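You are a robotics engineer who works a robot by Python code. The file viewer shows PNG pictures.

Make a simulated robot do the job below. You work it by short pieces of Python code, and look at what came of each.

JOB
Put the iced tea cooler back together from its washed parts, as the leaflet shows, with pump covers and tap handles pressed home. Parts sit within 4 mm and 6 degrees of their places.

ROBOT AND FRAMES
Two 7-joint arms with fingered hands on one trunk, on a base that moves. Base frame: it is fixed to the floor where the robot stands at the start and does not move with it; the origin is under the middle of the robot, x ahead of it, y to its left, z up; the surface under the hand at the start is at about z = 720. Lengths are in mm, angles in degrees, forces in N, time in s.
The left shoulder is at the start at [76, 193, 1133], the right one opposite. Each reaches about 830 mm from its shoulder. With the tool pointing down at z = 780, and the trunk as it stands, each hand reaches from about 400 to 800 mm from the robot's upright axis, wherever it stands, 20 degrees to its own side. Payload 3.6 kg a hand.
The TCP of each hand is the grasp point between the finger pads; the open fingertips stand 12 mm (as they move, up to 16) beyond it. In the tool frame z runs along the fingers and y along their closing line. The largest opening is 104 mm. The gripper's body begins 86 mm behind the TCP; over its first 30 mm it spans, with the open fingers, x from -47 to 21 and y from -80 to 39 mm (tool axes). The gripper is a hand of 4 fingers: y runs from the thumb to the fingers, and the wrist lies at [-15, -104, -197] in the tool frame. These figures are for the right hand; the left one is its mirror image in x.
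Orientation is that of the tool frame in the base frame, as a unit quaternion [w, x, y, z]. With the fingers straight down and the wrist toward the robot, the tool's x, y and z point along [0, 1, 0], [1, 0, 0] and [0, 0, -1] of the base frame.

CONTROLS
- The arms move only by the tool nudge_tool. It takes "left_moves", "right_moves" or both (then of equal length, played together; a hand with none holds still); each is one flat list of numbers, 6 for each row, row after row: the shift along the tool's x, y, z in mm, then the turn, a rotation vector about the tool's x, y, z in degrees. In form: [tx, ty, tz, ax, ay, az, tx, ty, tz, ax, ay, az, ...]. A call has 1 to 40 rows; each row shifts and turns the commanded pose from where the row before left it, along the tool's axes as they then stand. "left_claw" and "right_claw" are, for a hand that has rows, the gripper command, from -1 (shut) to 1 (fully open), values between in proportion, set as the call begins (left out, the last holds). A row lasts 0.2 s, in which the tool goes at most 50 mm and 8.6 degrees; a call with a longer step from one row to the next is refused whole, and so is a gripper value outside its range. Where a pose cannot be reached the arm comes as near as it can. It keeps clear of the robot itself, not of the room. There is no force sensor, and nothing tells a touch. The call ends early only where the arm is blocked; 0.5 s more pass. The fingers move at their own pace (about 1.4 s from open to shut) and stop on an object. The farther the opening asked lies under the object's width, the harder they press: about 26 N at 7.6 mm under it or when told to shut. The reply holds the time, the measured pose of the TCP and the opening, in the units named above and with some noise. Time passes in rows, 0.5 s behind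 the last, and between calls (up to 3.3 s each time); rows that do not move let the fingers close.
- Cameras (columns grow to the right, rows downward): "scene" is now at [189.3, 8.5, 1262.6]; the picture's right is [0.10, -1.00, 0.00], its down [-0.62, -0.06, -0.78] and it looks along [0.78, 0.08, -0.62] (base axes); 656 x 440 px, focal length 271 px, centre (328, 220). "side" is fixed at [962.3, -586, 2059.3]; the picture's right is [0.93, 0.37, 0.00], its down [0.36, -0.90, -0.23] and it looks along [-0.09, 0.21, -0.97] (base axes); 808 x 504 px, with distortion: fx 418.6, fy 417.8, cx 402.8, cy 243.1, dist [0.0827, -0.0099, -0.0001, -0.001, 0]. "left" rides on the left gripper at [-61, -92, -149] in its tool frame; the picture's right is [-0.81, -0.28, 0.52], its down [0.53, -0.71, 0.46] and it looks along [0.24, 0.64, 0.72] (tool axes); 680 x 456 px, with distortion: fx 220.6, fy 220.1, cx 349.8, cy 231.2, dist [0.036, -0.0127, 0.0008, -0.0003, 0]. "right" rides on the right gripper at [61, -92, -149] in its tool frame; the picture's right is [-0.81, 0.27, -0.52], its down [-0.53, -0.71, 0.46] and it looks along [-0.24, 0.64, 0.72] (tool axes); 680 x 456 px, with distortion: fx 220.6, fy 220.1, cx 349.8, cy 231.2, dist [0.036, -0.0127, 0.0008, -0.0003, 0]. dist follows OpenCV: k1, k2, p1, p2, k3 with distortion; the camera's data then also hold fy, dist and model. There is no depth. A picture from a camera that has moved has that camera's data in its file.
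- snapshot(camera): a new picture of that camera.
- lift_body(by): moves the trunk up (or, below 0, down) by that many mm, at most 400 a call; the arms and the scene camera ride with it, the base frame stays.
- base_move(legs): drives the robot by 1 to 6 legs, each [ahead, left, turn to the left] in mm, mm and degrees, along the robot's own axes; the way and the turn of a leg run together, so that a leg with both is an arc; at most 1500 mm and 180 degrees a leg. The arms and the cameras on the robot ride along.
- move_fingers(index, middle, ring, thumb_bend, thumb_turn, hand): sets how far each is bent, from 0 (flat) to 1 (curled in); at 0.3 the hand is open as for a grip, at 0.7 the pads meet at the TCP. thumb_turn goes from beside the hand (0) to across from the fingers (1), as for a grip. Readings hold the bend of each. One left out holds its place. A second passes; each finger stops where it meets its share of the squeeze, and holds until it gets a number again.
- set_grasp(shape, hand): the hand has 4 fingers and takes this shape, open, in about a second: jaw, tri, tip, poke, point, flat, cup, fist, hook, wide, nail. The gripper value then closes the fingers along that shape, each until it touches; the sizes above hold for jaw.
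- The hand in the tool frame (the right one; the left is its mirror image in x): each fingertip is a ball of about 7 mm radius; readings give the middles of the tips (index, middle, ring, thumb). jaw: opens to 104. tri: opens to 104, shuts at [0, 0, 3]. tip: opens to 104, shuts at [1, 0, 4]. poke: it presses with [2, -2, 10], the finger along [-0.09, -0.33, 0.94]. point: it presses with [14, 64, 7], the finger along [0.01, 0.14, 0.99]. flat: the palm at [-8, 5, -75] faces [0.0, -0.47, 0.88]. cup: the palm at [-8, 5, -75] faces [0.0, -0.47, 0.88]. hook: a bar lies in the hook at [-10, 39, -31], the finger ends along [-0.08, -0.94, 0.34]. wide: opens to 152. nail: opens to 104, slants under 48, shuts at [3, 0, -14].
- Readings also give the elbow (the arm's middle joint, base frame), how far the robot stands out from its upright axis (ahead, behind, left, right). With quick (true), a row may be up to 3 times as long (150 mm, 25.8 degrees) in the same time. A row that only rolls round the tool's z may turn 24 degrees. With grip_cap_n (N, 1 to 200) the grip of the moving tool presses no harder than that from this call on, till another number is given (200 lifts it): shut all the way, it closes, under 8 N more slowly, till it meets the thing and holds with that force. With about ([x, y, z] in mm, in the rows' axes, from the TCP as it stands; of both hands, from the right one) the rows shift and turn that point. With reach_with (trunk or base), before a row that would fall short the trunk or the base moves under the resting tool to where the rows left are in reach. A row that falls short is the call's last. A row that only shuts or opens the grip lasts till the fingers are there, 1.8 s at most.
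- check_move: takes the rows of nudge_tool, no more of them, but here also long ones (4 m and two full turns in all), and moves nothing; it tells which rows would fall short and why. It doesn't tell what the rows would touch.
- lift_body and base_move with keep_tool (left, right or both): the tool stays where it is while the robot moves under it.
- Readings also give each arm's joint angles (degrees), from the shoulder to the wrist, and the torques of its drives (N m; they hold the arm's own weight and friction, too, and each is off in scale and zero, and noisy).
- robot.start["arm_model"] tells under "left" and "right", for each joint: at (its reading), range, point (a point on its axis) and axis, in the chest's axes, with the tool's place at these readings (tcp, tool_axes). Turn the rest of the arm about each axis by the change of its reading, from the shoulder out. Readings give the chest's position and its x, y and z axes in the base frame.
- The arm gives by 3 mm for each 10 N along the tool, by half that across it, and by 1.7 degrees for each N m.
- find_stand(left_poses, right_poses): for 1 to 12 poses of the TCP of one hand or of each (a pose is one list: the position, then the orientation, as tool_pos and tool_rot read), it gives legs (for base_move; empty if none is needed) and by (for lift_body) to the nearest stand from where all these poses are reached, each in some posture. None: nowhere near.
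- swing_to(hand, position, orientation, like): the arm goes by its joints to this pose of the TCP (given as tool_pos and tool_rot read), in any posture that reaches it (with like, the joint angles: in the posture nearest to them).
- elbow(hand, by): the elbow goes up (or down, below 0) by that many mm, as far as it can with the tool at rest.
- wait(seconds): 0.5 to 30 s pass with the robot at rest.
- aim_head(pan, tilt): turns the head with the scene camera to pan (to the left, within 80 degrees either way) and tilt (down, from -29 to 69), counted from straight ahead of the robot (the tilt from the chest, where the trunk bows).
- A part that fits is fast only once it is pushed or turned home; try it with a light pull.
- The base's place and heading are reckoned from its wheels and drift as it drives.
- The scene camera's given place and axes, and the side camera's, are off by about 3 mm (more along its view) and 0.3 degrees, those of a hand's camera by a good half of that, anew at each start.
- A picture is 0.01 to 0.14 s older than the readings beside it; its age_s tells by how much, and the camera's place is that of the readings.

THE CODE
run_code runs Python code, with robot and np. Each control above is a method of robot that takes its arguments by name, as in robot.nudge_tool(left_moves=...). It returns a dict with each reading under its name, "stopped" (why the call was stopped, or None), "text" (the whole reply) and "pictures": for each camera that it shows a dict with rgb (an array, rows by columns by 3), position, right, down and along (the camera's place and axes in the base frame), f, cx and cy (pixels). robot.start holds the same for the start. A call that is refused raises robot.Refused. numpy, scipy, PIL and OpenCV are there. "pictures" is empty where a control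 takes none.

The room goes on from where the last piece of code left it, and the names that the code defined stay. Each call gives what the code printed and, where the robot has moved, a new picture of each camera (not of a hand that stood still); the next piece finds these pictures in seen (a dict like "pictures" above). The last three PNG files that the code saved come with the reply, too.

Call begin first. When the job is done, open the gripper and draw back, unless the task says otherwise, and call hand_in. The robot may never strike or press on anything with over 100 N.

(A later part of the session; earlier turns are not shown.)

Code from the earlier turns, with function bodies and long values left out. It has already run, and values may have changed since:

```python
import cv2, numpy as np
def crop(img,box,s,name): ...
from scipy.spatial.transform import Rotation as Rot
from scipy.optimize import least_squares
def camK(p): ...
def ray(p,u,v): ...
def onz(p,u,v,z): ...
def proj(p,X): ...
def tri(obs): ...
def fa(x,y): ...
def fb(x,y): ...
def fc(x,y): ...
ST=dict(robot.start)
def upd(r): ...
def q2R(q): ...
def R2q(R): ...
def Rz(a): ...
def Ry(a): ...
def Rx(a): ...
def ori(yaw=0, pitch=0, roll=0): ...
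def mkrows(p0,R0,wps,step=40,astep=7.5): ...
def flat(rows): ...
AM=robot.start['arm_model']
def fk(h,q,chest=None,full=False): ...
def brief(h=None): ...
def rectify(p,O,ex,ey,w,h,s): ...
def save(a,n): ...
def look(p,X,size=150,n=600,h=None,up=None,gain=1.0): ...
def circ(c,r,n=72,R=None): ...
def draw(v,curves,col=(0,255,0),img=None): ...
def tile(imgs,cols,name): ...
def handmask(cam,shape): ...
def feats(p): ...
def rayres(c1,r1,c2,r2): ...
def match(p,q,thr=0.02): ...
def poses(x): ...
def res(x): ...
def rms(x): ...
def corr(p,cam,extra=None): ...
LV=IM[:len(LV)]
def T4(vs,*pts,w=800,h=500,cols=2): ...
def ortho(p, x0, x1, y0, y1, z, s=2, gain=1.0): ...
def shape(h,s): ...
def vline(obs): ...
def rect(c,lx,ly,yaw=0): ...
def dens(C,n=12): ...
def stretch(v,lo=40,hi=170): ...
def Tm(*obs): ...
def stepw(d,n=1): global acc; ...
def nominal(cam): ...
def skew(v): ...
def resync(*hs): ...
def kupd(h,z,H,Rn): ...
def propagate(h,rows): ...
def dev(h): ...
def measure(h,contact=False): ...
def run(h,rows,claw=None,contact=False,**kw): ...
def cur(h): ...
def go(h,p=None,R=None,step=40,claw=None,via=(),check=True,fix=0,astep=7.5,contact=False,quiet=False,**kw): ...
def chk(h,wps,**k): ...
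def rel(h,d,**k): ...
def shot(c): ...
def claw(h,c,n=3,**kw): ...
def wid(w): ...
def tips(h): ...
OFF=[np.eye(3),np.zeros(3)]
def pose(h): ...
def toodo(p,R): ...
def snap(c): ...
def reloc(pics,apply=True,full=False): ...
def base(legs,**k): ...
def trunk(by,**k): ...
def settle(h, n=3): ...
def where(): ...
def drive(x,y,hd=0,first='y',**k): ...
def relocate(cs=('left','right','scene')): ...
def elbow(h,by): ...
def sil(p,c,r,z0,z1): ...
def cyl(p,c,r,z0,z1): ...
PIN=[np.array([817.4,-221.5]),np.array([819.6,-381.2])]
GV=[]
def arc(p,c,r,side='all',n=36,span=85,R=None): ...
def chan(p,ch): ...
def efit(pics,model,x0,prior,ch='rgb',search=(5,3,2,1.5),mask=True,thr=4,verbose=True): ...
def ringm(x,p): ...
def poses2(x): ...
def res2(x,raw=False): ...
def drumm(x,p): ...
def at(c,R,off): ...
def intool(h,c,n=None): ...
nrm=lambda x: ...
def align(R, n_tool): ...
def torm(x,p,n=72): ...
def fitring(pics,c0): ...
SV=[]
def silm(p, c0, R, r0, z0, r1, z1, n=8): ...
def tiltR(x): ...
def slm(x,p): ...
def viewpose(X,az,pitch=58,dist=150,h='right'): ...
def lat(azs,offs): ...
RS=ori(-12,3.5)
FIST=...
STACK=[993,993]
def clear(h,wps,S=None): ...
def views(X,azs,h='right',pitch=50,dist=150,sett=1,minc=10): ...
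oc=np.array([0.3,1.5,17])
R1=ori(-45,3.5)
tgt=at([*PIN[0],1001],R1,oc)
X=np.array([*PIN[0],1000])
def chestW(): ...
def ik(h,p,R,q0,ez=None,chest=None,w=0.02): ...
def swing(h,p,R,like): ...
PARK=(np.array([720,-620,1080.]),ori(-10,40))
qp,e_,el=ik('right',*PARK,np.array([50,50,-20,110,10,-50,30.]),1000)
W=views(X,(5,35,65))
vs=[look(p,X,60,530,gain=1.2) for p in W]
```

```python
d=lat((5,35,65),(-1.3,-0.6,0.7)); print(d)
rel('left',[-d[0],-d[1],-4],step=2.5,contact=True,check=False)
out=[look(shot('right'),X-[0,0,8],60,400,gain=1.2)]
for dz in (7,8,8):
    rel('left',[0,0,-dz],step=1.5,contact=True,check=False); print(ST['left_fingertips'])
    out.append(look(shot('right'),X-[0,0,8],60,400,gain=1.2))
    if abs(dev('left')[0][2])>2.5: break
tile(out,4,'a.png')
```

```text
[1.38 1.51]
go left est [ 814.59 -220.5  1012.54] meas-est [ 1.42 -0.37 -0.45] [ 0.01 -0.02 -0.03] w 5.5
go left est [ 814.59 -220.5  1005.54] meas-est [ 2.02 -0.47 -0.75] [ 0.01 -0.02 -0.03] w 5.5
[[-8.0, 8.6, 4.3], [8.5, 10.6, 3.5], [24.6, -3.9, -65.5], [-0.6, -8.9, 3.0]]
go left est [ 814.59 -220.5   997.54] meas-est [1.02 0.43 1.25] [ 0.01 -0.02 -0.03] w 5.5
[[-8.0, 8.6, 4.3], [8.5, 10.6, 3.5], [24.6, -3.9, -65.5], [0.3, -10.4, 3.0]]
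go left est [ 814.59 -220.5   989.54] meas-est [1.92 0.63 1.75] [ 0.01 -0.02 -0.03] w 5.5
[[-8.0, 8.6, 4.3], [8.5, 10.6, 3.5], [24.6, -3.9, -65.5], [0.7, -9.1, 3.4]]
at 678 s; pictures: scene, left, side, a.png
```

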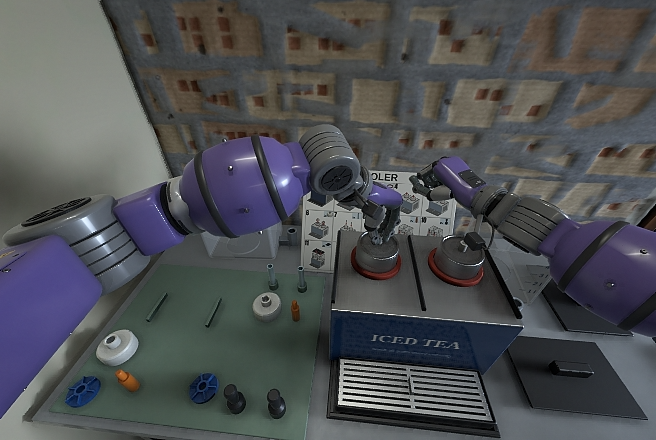

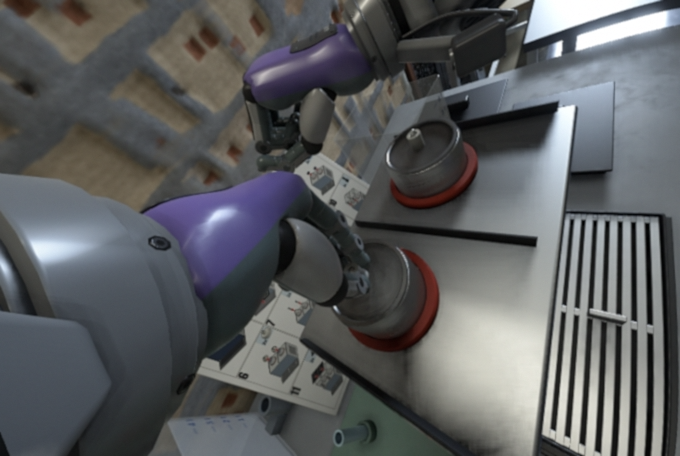

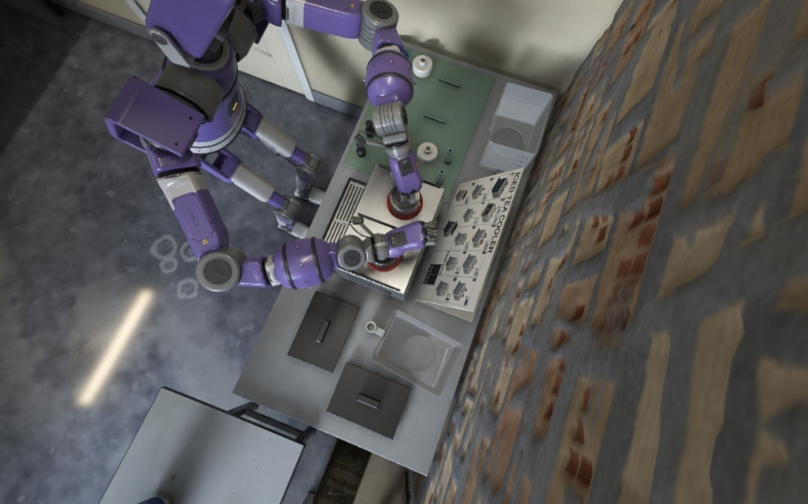

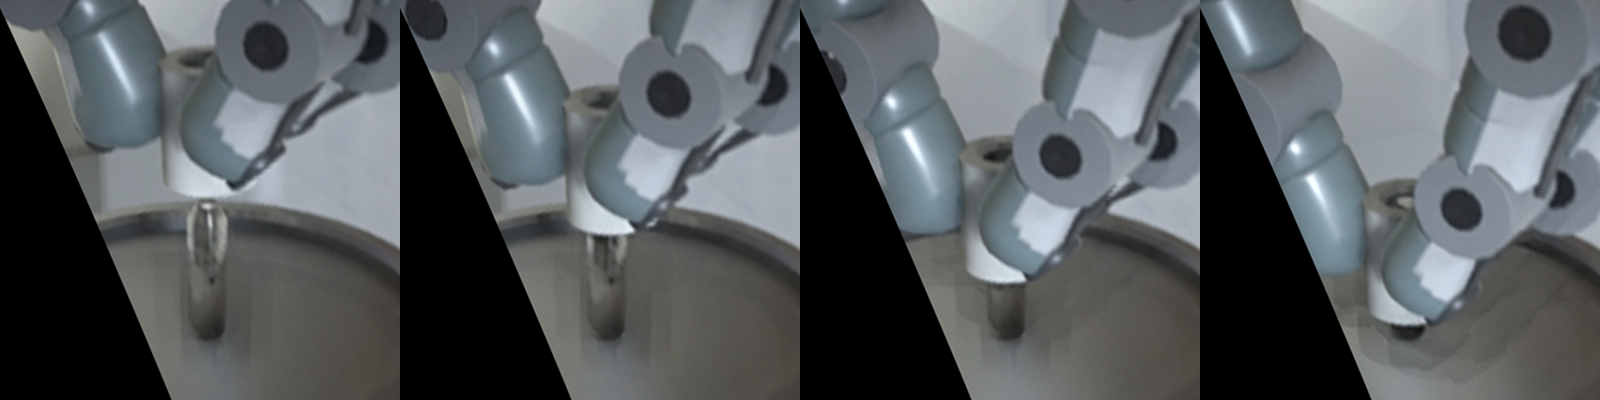

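```python
rel('left',[0,0,-3.5],step=1.5,contact=True,check=False)
claw('left',wid(28),4,contact=True)
rel('left',[0,0,60],step=10)
save(look(shot('right'),X-[0,0,12],60,500,gain=1.2)['rgb'],'b.png')
IV=[]
go('left',[740,50,1030],ori(-15,0),claw=wid(70))
for pos,R in [([680,180,810],ori(0,0)),([660,150,830],ori(-5,25)),([640,330,870],ori(25,0)),([600,340,830],ori(40,20))]:
    try:
        go('left',pos,R,quiet=True,via=[([pos[0],pos[1],max(pos[2],870)],R)]); settle('left',1); IV.append(shot('left')); print(ST['left_elbow'])
    except RuntimeError: IV.append(LV[4])
tile([look(p,c_,90,400,gain=1.5) for p,c_ in zip(IV+[SV[3],SV[1],LV[4],LV[3]],[[610,109,735]]*2+[[578,342,735]]*2+[[610,109,735]]*2+[[578,342,735]]*2)],4,'a.png')
```

```text
go left est [ 814.59 -220.5   986.04] meas-est [1.32 1.03 1.35] [ 0.01 -0.02 -0.03] w 5.5
go left est [ 814.6  -220.41 1046.8 ] meas-est [0.01 0.14 1.09] [ 0.01 -0.02 -0.03] w 27.4
go left est [ 739.65   50.7  1030.03] meas-est [-0.13  0.35  0.06] [-0.11 -0.08  0.07] w 70.3
[363.0, 328.5, 1157.7]
[338.5, 330.6, 1165.7]
[313.2, 337.1, 1256.4]
[313.4, 340.0, 1212.7]
at 695 s; pictures: scene, left, side, b.png, a.png
```

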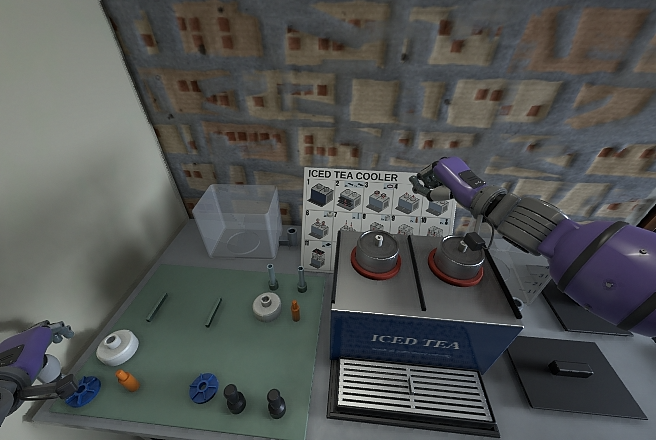

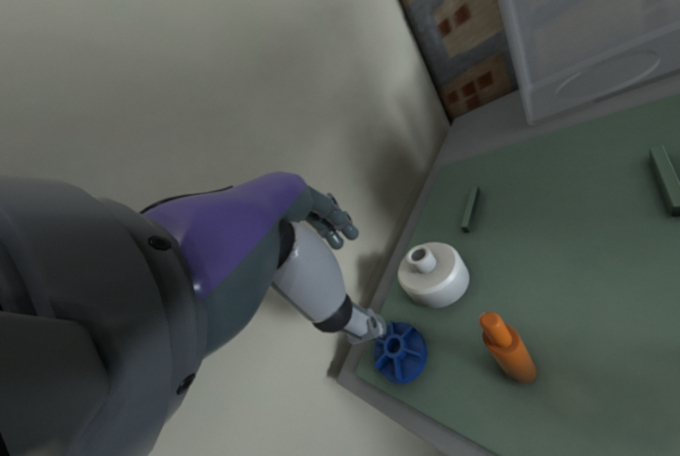

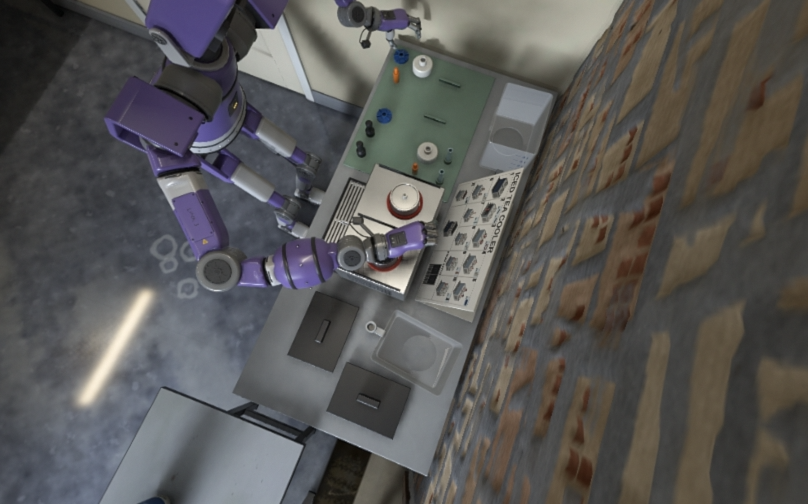

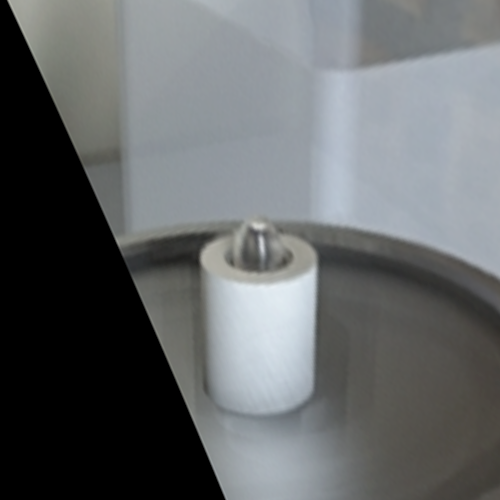

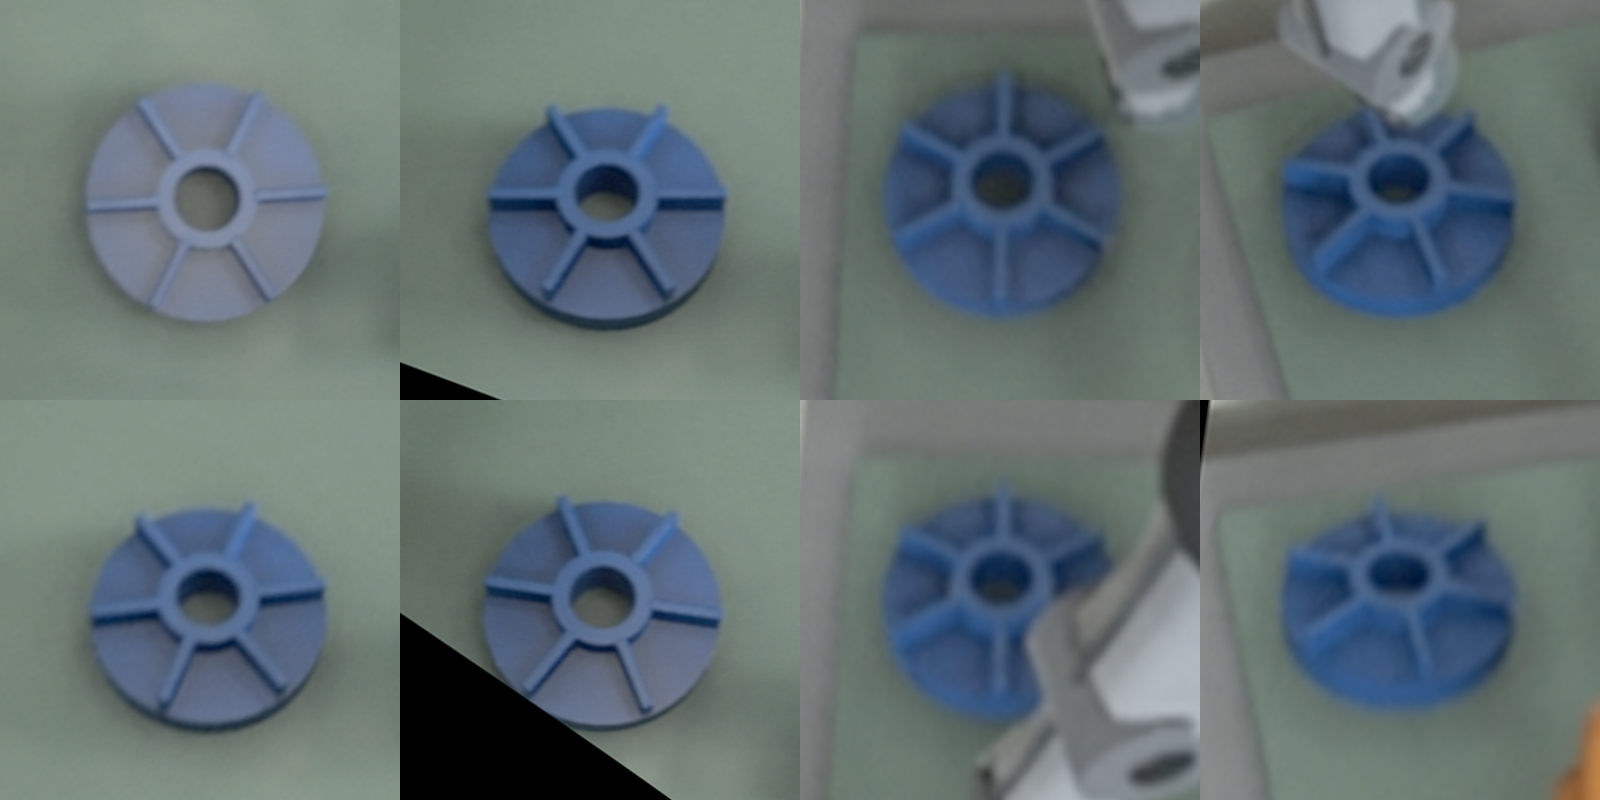

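```python
def impm(x,p):
    cx,cy,zb,hd,H,ro,rh,ri,ax,ay=x; R=tiltR(x); c=np.array([cx,cy,zb]); e=R[:,2]
    return [arc(p,c+e*hd,ro,'far',n=24,R=R),arc(p,c,ro,'near',n=24,span=80,R=R),arc(p,c+e*hd,ro,'near',n=14,span=60,R=R),arc(p,c+e*H,ri,'all',n=14,R=R),arc(p,c+e*H,rh,'near',n=14,span=70,R=R)]
IM2=efit([IV[0],IV[1],SV[3],SV[1],LV[3],GV[3]],impm,[609.5,108.5,725.5,7,14.5,27,11,7.5,0,0],[5,5,3,3,3,2,1,1,.01,.01],'rgb',search=(3,2,1.5),thr=3)
IM1=efit([IV[2],IV[3],LV[4],LV[3],SV[3]],impm,[578,342,*IM2[2:]],[5,5,1,.1,.1,.1,.1,.1,.01,.01],'rgb',search=(3,2,1.5),thr=3)
tile([draw(look(p,x[:3]+[0,0,8],80,400,gain=1.5),impm(x,p)) for p,x in zip(IV+[SV[3],SV[1],LV[4],LV[3]],[IM2,IM2,IM1,IM1]*2)],4,'a.png')
tile([ortho(IV[0],570,650,69,149,739,6,1.5),ortho(IV[2],538,618,302,382,739,6,1.5)],2,'b.png')
```

```text
fit [610.05 107.69 724.34   7.26  14.01  27.11  10.95   7.33  -0.     0.  ] n [102, 99, 82, 77, 98, 98] med [0.25, 0.15, 0.88, 0.75, 0.3, 0.23]
fit [578.24 345.08 724.86   7.26  14.04  27.13  11.     7.25  -0.     0.  ] n [64, 60, 45, 91, 91] med [0.29, 0.27, 0.11, 0.47, 0.55]
at 695 s; pictures: a.png, b.png
```

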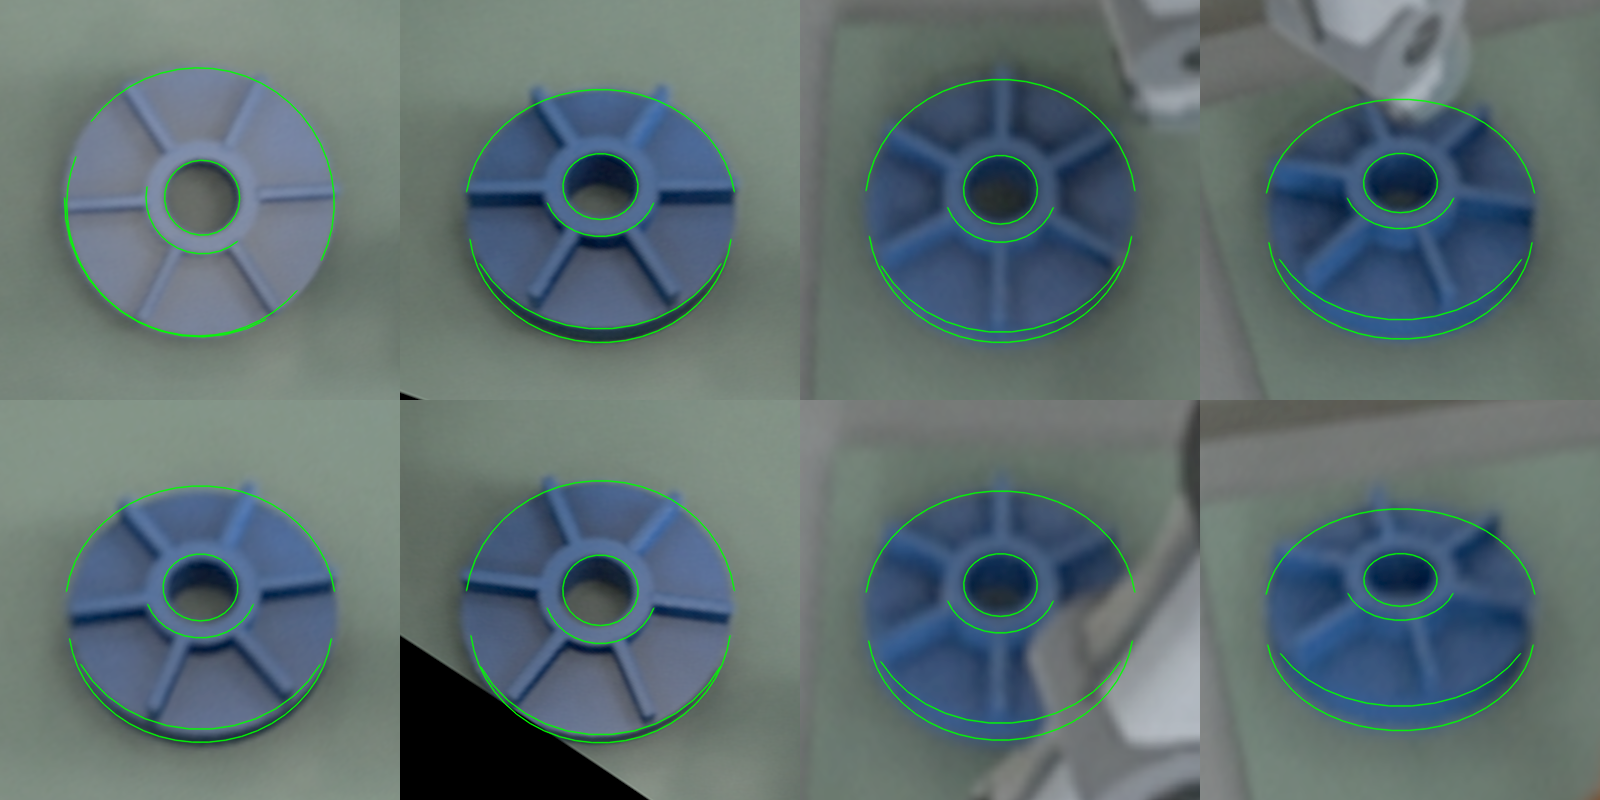

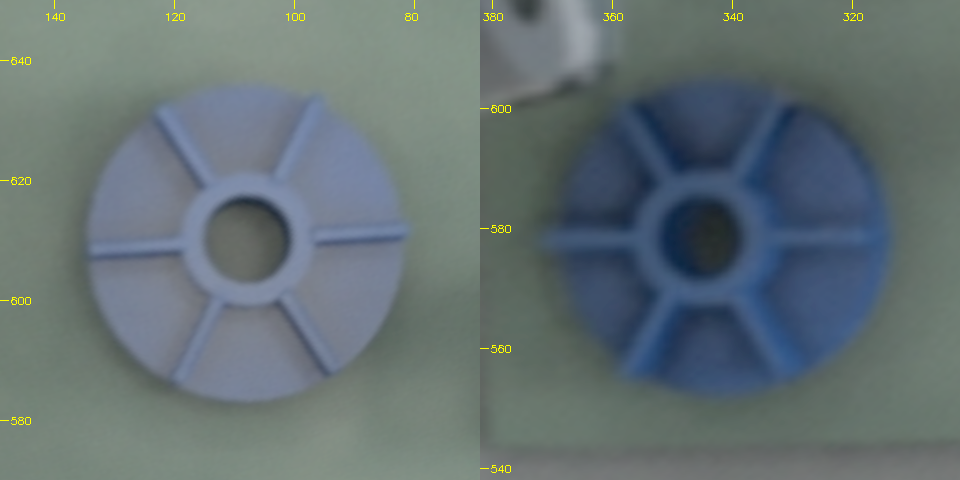

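```python
def pick(c,zc,R,w,cap,off=(0,0,3.5),hover=25,lift=25,high=870,via=()):
    g=at([c[0],c[1],zc],R,off)
    go('left',[g[0],g[1],high],R,claw=wid(w),via=via,quiet=True)
    go('left',g+[0,0,hover],R,fix=1,step=20,quiet=True); settle('left',1)
    print(ST['left_fingertips'],ST['left_elbow'])
    go('left',g,R,step=7,contact=True)
    a0=shot('left')
    claw('left',-1,8,grip_cap_n=cap,contact=True); print(ST['left_gripper_width'],ST['left_fingertips'],dev('left'))
    a1=shot('left')
    rel('left',[0,0,lift],step=4)
    print(ST['left_gripper_width'],ST['left_fingertips'])
    return a0,a1,shot('left'),shot('scene')
RS=ori(3,1)
a0,a1,a,b=pick(IM2[:2],732.8,RS,68,8,via=[([600,340,880],ori(30,10))])
x=efit([a,b],impm,[*IM2[:2],IM2[2]+25,*IM2[3:]],[3,3,3,.1,.1,.1,.1,.1,4,4],'blue',search=(3,2,1.5),thr=3,mask=False)
tile([look(a0,IM2[:3],110,400,gain=1.3),look(a1,IM2[:3],110,400,gain=1.3)]+[draw(look(p,x[:3],110,400,gain=1.3),impm(x,p)) for p in(a,b)],4,'a.png')
```

```text
[[-8.8, 41.6, 4.9], [8.5, 41.0, 4.2], [25.2, -6.7, -54.8], [0.3, -40.7, 2.3]] [353.1, 318.9, 1110.9]
go left est [609.99 107.69 736.3 ] meas-est [-0.31 -0.65  0.99] [0.37 0.12 0.16] w 68.2
44.4 [[-9.7, 26.0, 4.3], [9.3, 25.1, 3.9], [25.1, -5.0, -65.7], [0.0, -35.0, 2.8]] (array([-0.71, -0.95,  0.89]), array([0.29, 0.2 , 0.32]))
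go left est [610.16 107.16 761.48] meas-est [ 0.42 -1.32  0.41] [0.25 0.03 0.2 ] w 44.0
44.0 [[-9.7, 26.0, 4.3], [9.3, 25.1, 3.9], [25.3, -3.4, -66.0], [1.3, -35.0, 2.6]]
fit [604.02 104.64 756.77   7.25  14.04  27.14  10.93   7.34  -1.72   2.13] n [36, 69] med [0.39, 0.82]
at 706 s; pictures: scene, left, side, a.png
```

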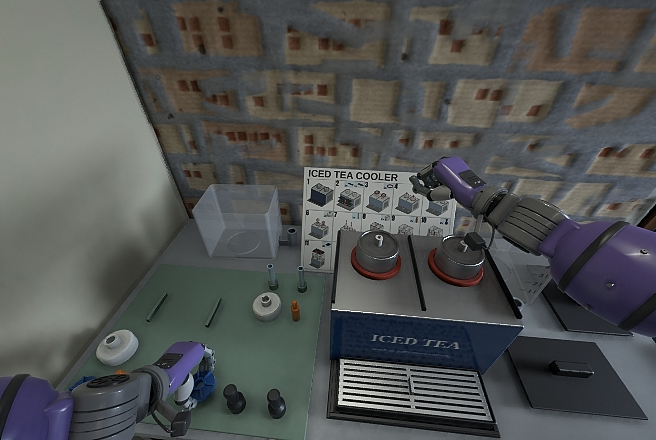

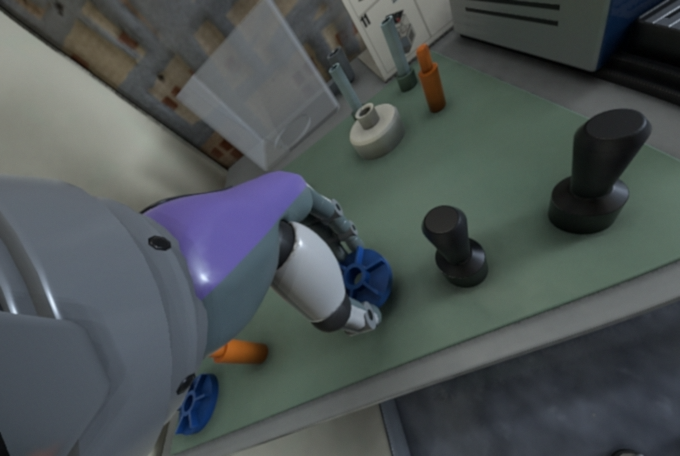

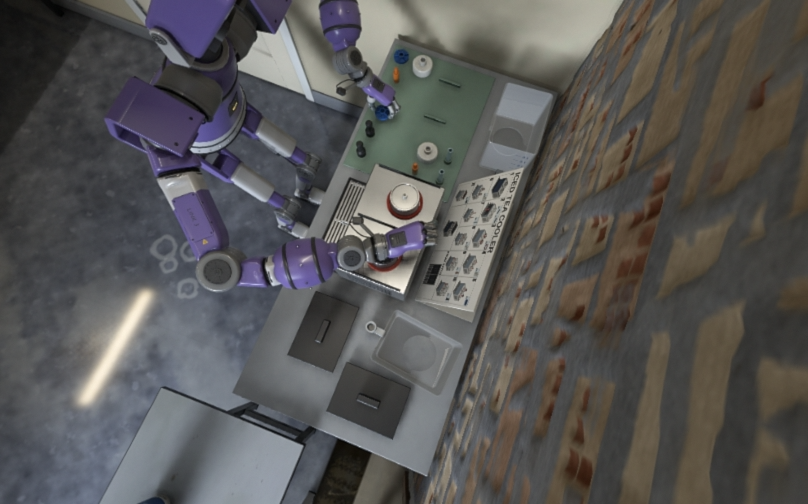

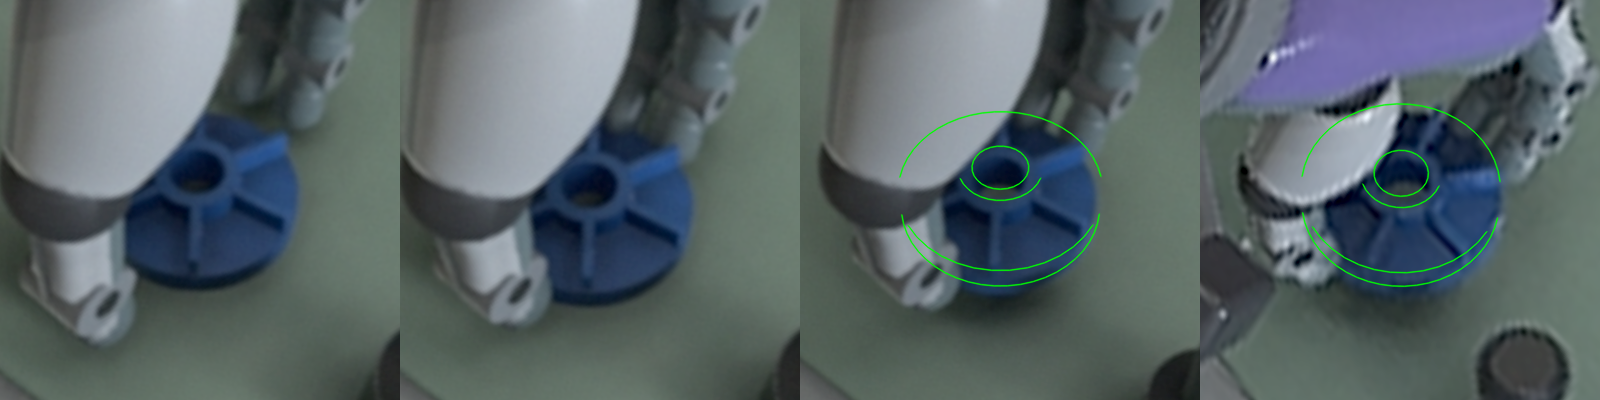

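```python
oc=np.array([0,-4,11.5])   # impeller bottom centre in tool frame
R1=ori(-45,1)
tgt=at([*PIN[0],998],R1,oc)
go('left',tgt,R1,via=[([610,107,900],RS),([740,0,1045],ori(-25,1)),([tgt[0],tgt[1],1045],R1)],step=25,astep=5)
settle('left',1)
print(ST['left_fingertips'])
X=np.array([*PIN[0],998])
W=views(X,(65,35,5),dist=160)
a=shot('left')
x=efit(W+[a],impm,[*PIN[0],998,*IM2[3:]],[3,3,3,.5,.5,.3,.3,.3,4,4],'blue',search=(6,4,3,2),thr=3,mask=False)
vs=[look(p,X,80,530,gain=1.2) for p in W+[a]]
tile(vs[:3]+[draw(v,impm(x,v)+cyl(v,PIN[0],7,970,988)) for v in vs[:3]],3,'a.png')
save(draw(vs[3],impm(x,a)),'b.png')
```

```text
left hand would fall short: row 2 (row 2: joint 4 at its end (1 is at the shoulder); short by 13.0 mm and 0.0 degrees; another posture of the arm reaches the last pose; with reach_with the robot looks for a place from which the rows are in reach)
left fingertips at the last pose, as now bent (base frame): [[831.0, -247.0, 1004.0], [844.0, -234.0, 1004.0], [833.0, -201.0, 1074.0], [795.0, -197.0, 1004.0]]
Traceback (most recent call last):
  File "code80", line 5, in <module>
    go('left',tgt,R1,via=[([610,107,900],RS),([740,0,1045],ori(-25,1)),([tgt[0],tgt[1],1045],R1)],step=25,astep=5)
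    ~~^^^^^^^^^^^^^^^^^^^^^^^^^^^^^^^^^^^^^^^^^^^^^^^^^^^^^^^^^^^^^^^^^^^^^^^^^^^^^^^^^^^^^^^^^^^^^^^^^^^^^^^^^^^^
  File "code27", line 48, in go
    print(t); raise RuntimeError('short')
              ^^^^^^^^^^^^^^^^^^^^^^^^^^^
RuntimeError: short
at 706 s; pictures: scene, side
```

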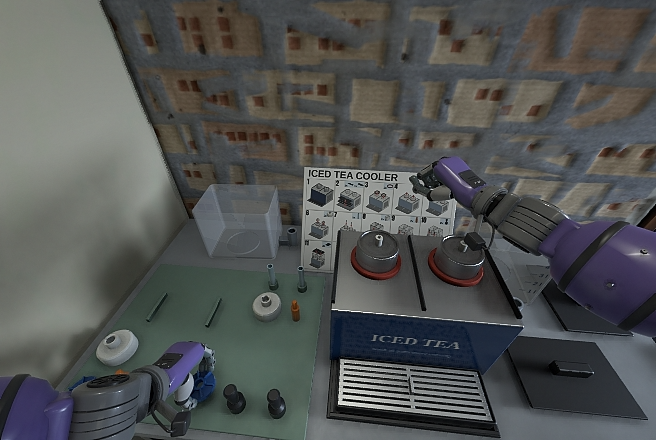

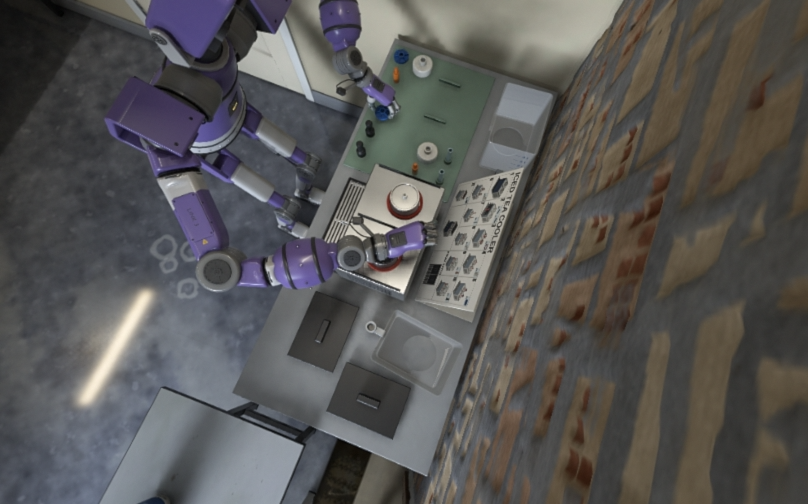

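```python
go('left',tgt,R1,via=[([610,107,840],RS),([680,107,900],RS),([740,0,1045],ori(-25,1)),([tgt[0],tgt[1],1045],R1)],step=25,astep=5)
settle('left',1)
print(ST['left_fingertips'])
X=np.array([*PIN[0],998])
W=views(X,(65,35,5),dist=160)
a=shot('left')
x=efit(W+[a],impm,[*PIN[0],998,*IM2[3:]],[3,3,3,.5,.5,.3,.3,.3,4,4],'blue',search=(6,4,3,2),thr=3,mask=False)
vs=[look(p,X,80,530,gain=1.2) for p in W+[a]]
tile(vs[:3]+[draw(v,impm(x,v)+cyl(v,PIN[0],7,970,988)) for v in vs[:3]],3,'a.png')
save(draw(vs[3],impm(x,a)),'b.png')
```

```text
go left est [ 820.04 -224.91 1006.86] meas-est [-0.04 -0.17 -0.67] [0.15 0.02 0.12] w 0.0
[[-7.7, 2.4, 3.7], [9.3, 2.3, 3.1], [24.8, -5.7, -63.9], [-0.3, -4.3, 1.9]]
clear 43; clear 34; clear 34; [43.5, 24.4, -35.4, 128.2, -44.3, -83.6, 54.9] [435.9, -474.9, 940.4]
fit [ 819.35 -221.64  996.67    7.28   14.77   26.97   10.82    7.52   -2.03    0.6 ] n [9, 24, 21, 4] med [0.36, 0.38, 0.54, 0.87]
at 721 s; pictures: scene, right, left, side, a.png, b.png
```

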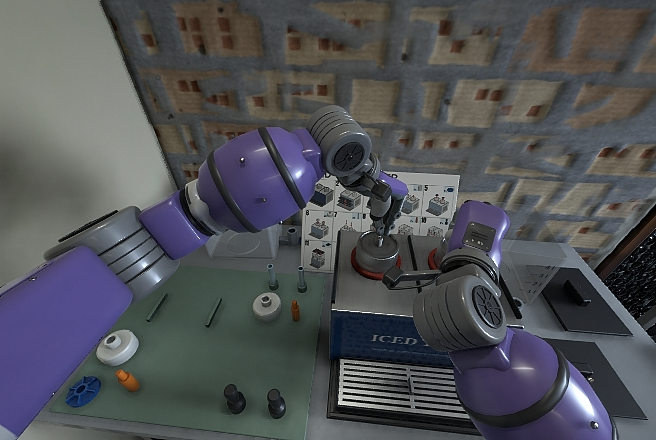

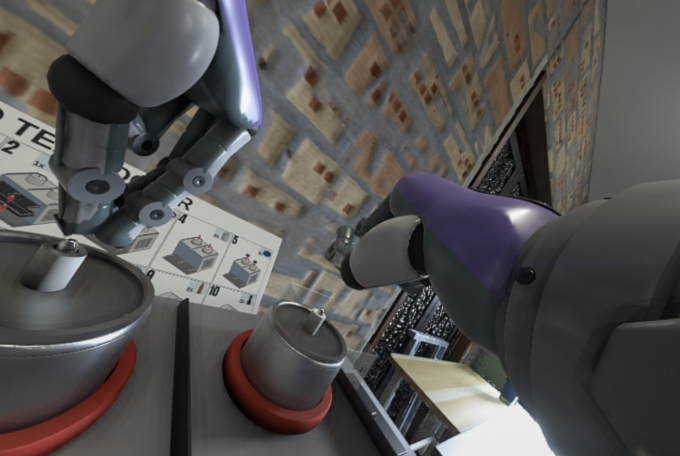

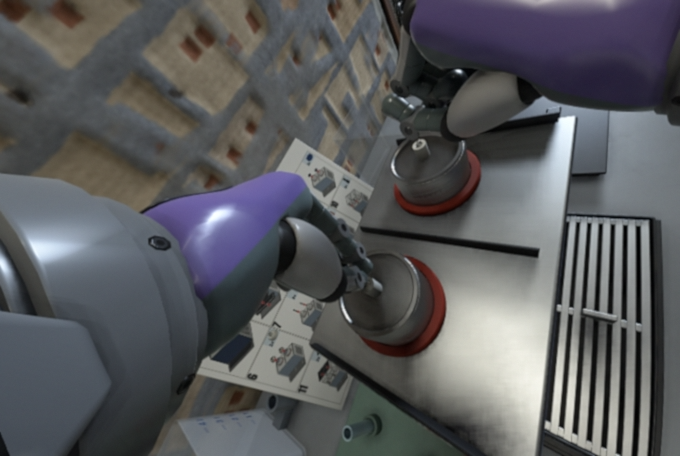

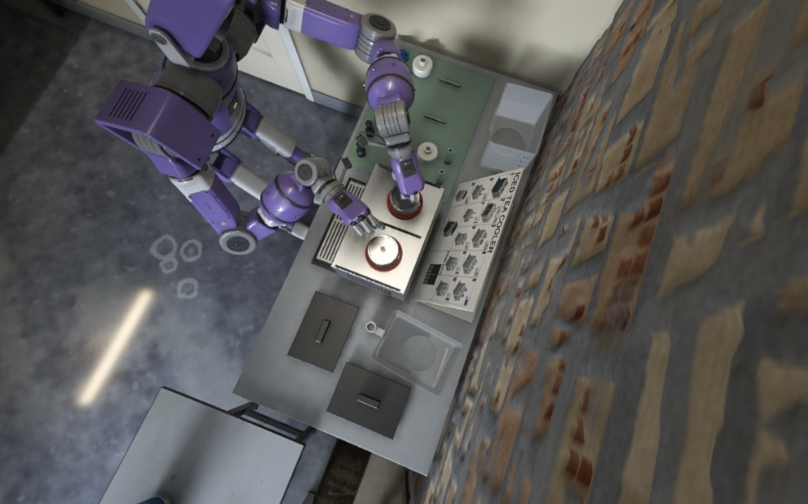

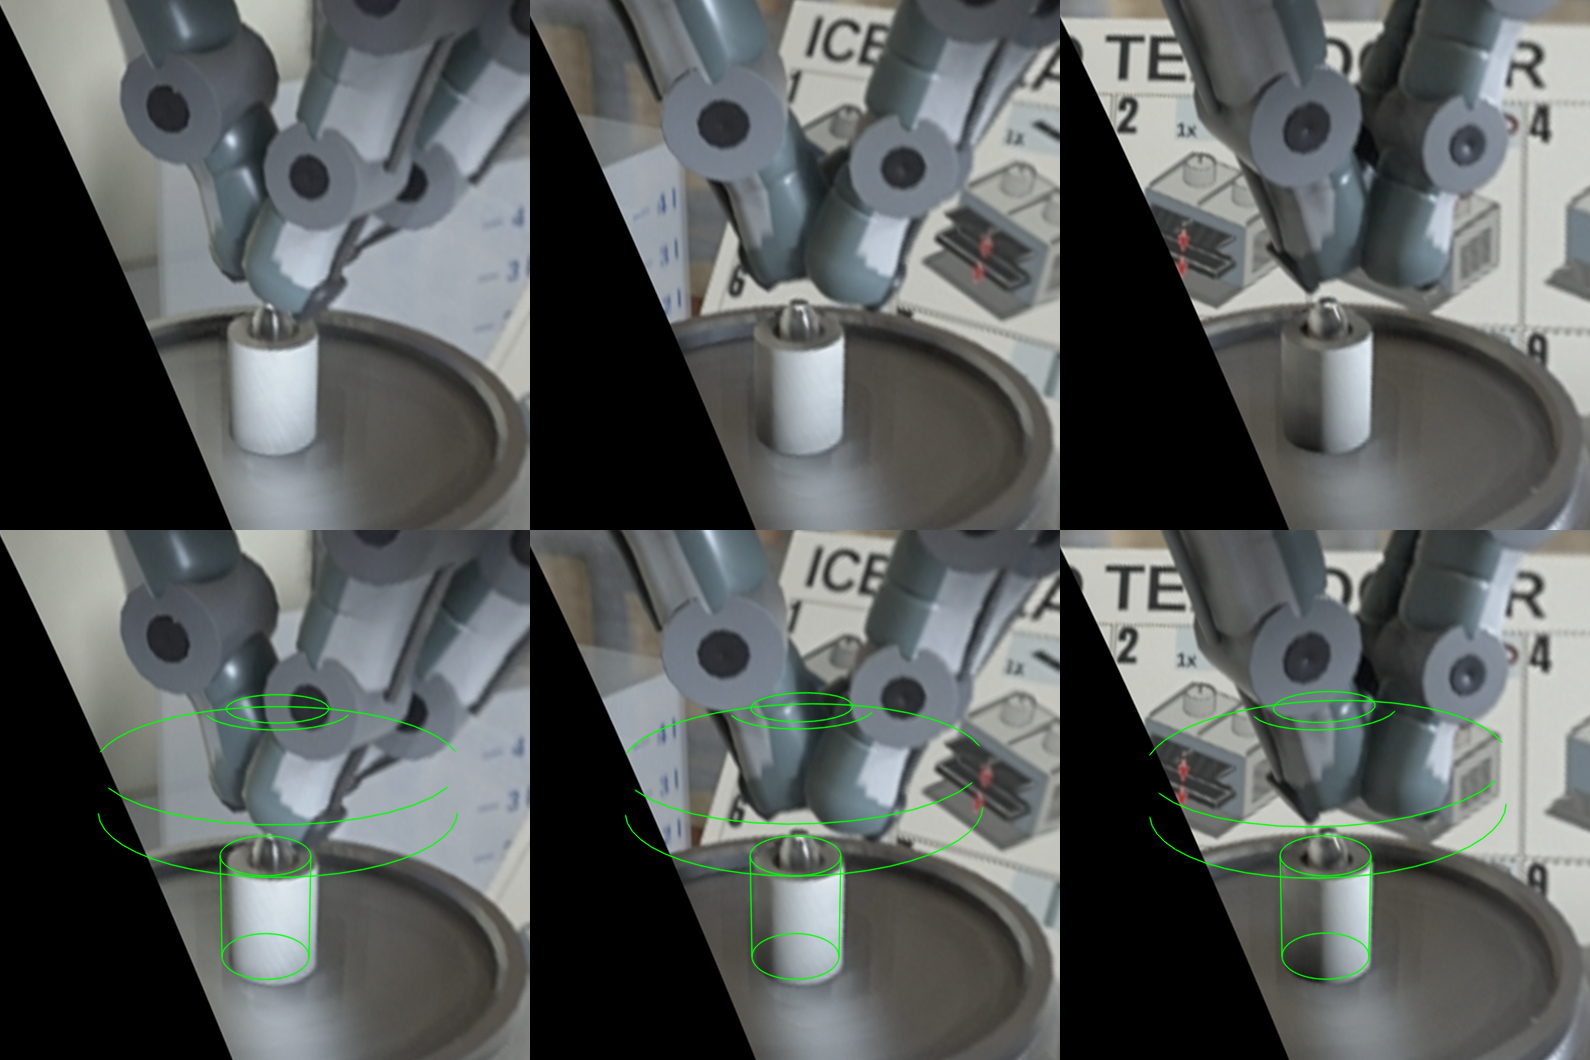

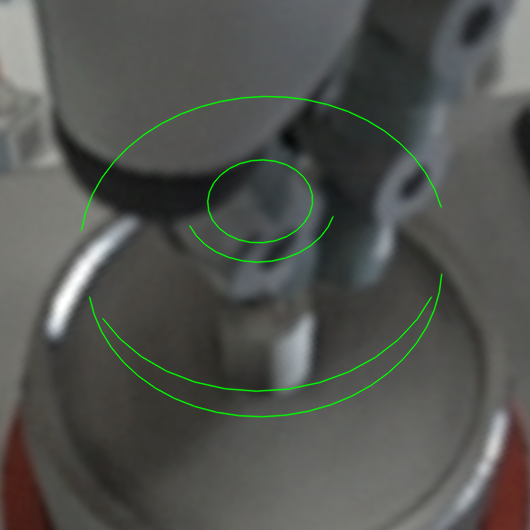

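```python
go('right',*PARK,via=[([790,-400,1080],None)])
go('left',[800,-100,1080],ori(-25,10),via=[([820,-225,1060],None)],claw=1)
a=shot('left'); b=shot('scene'); s_=shot('side')
crop(s_['rgb'],(240,10,580,300),4,'a.png')
crop(b['rgb'],(0,170,400,440),3.5,'b.png')
```

```text
go right est [ 720.83 -620.06 1080.52] meas-est [ 0.4  -0.03  0.27] [-0.05 -0.05  0.19] w 96.4
go left est [ 798.79  -98.36 1080.31] meas-est [-0.91  1.24  0.28] [-0.18  0.06 -0.08] w 101.1
at 725 s; pictures: scene, right, left, side, a.png, b.png
```

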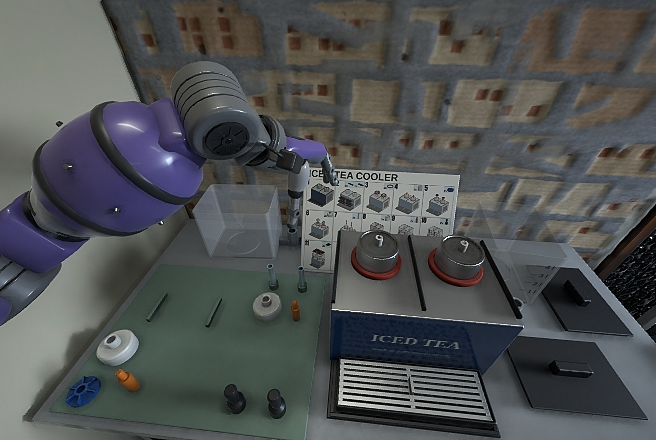

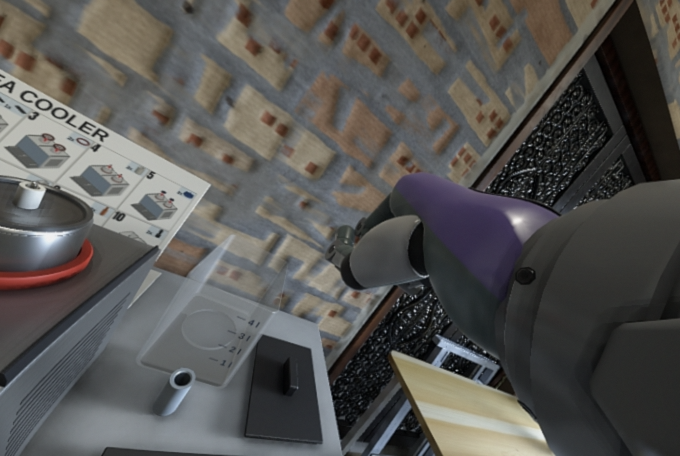

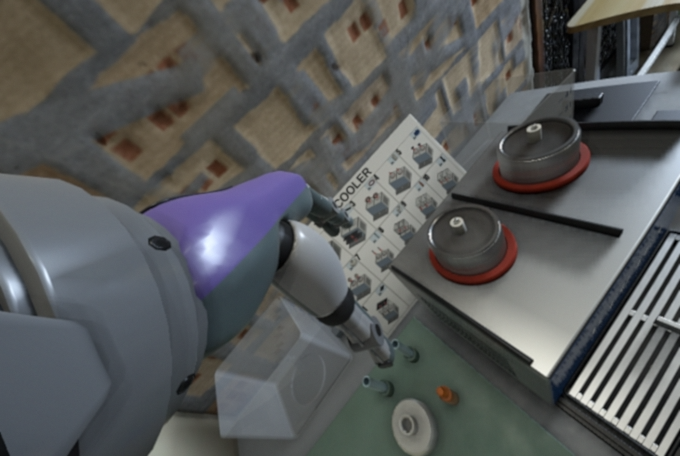

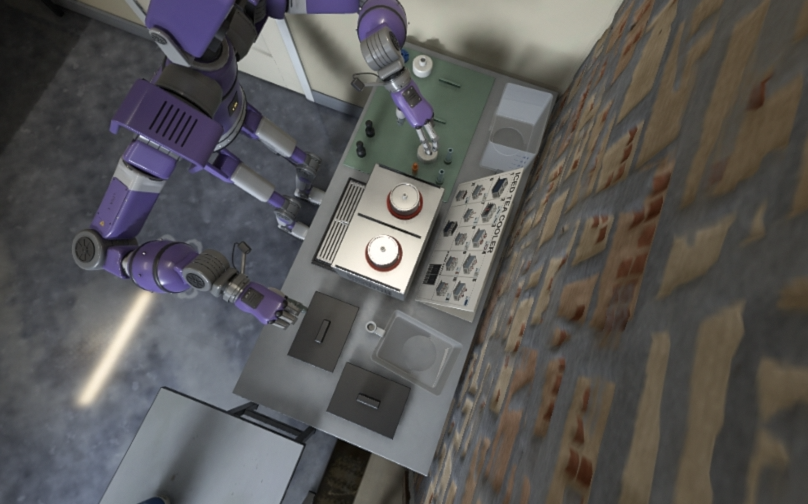

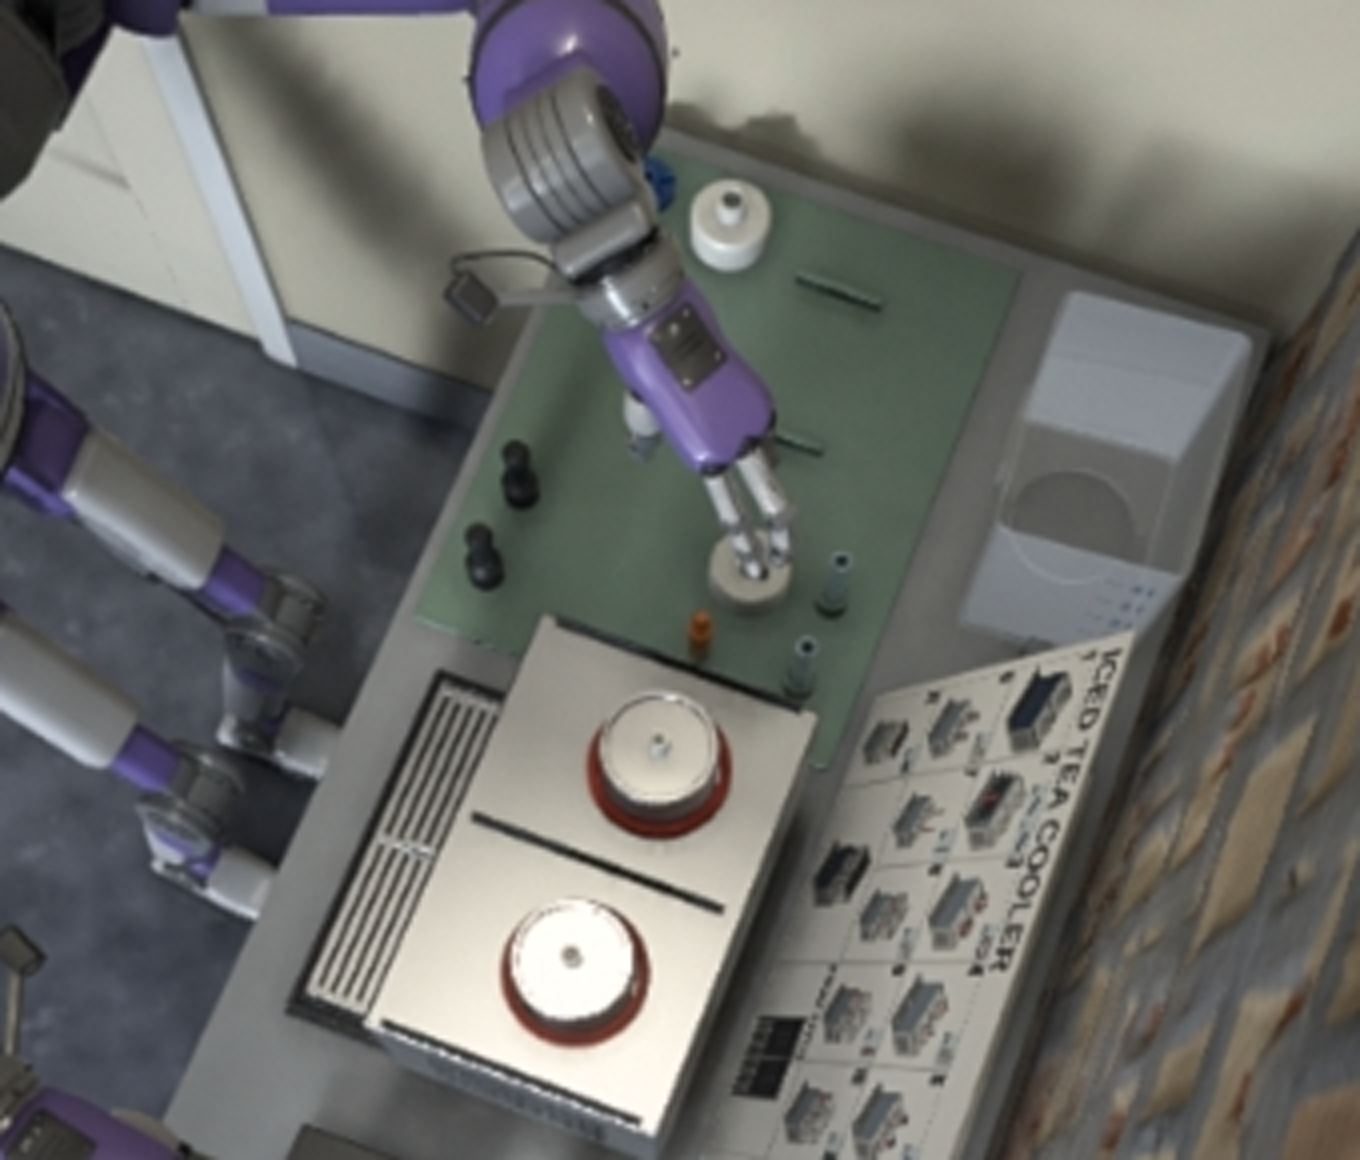

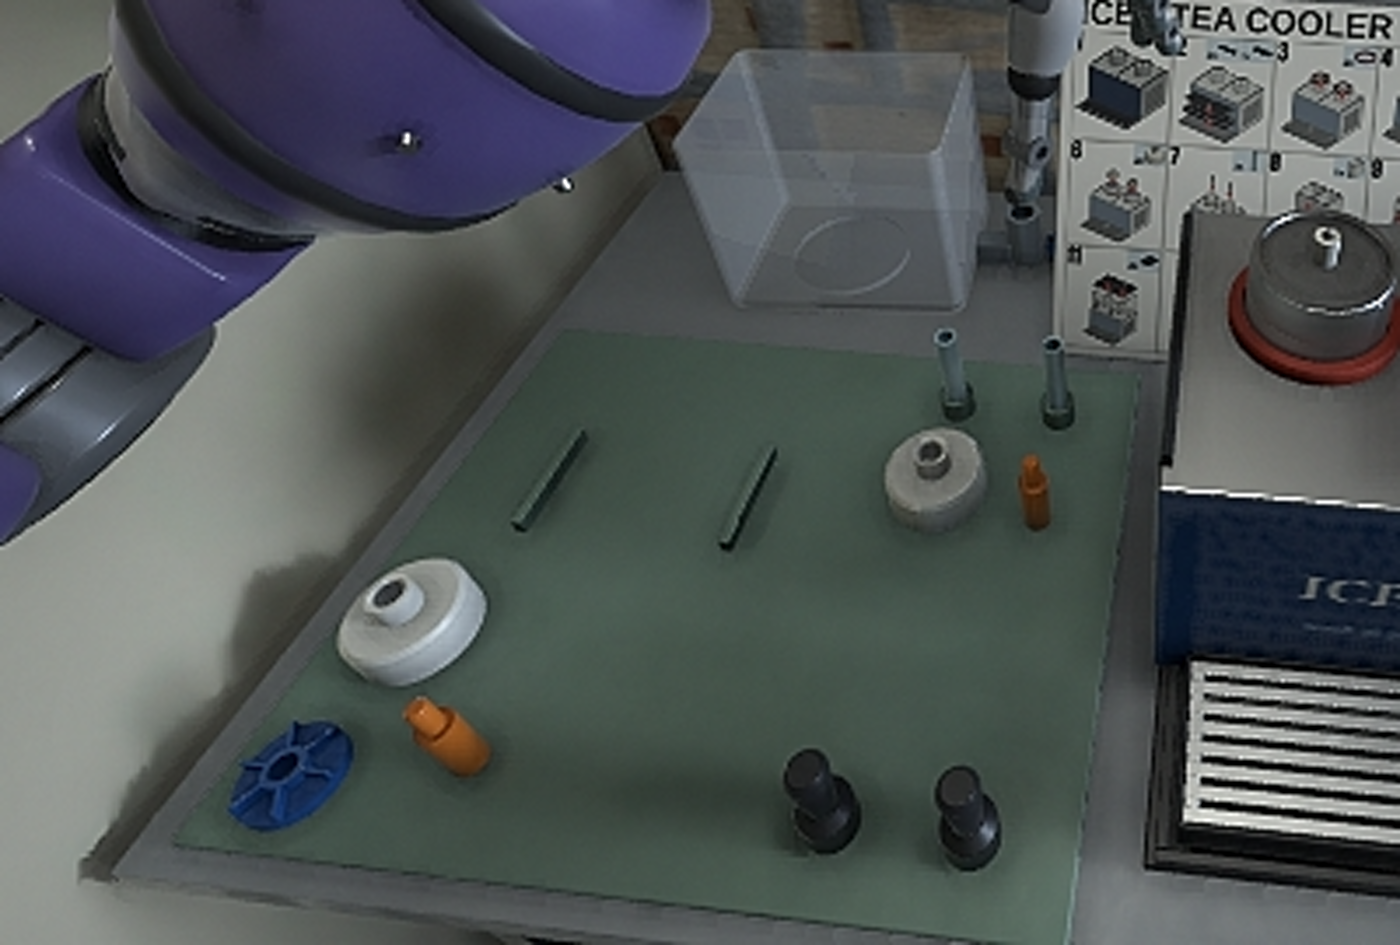

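```python
print(onz(b,1050/3.5,170+247/3.5,730))
FV=[]
for pos,R in [([860,120,960],ori(-10,20)),([900,60,980],ori(-10,10)),([880,200,980],ori(-30,20))]:
    go('left',pos,R,quiet=True,via=[([pos[0],pos[1],1040],R)]); FV.append(shot('left'))
tile([look(p,[1060,-45,740],250,530,gain=1.3) for p in FV]+[look(b,[1060,-45,740],250,530,gain=1.3)],2,'a.png')
```

```text
[1060.82   -5.79  730.  ]
at 730 s; pictures: scene, left, side, a.png
```

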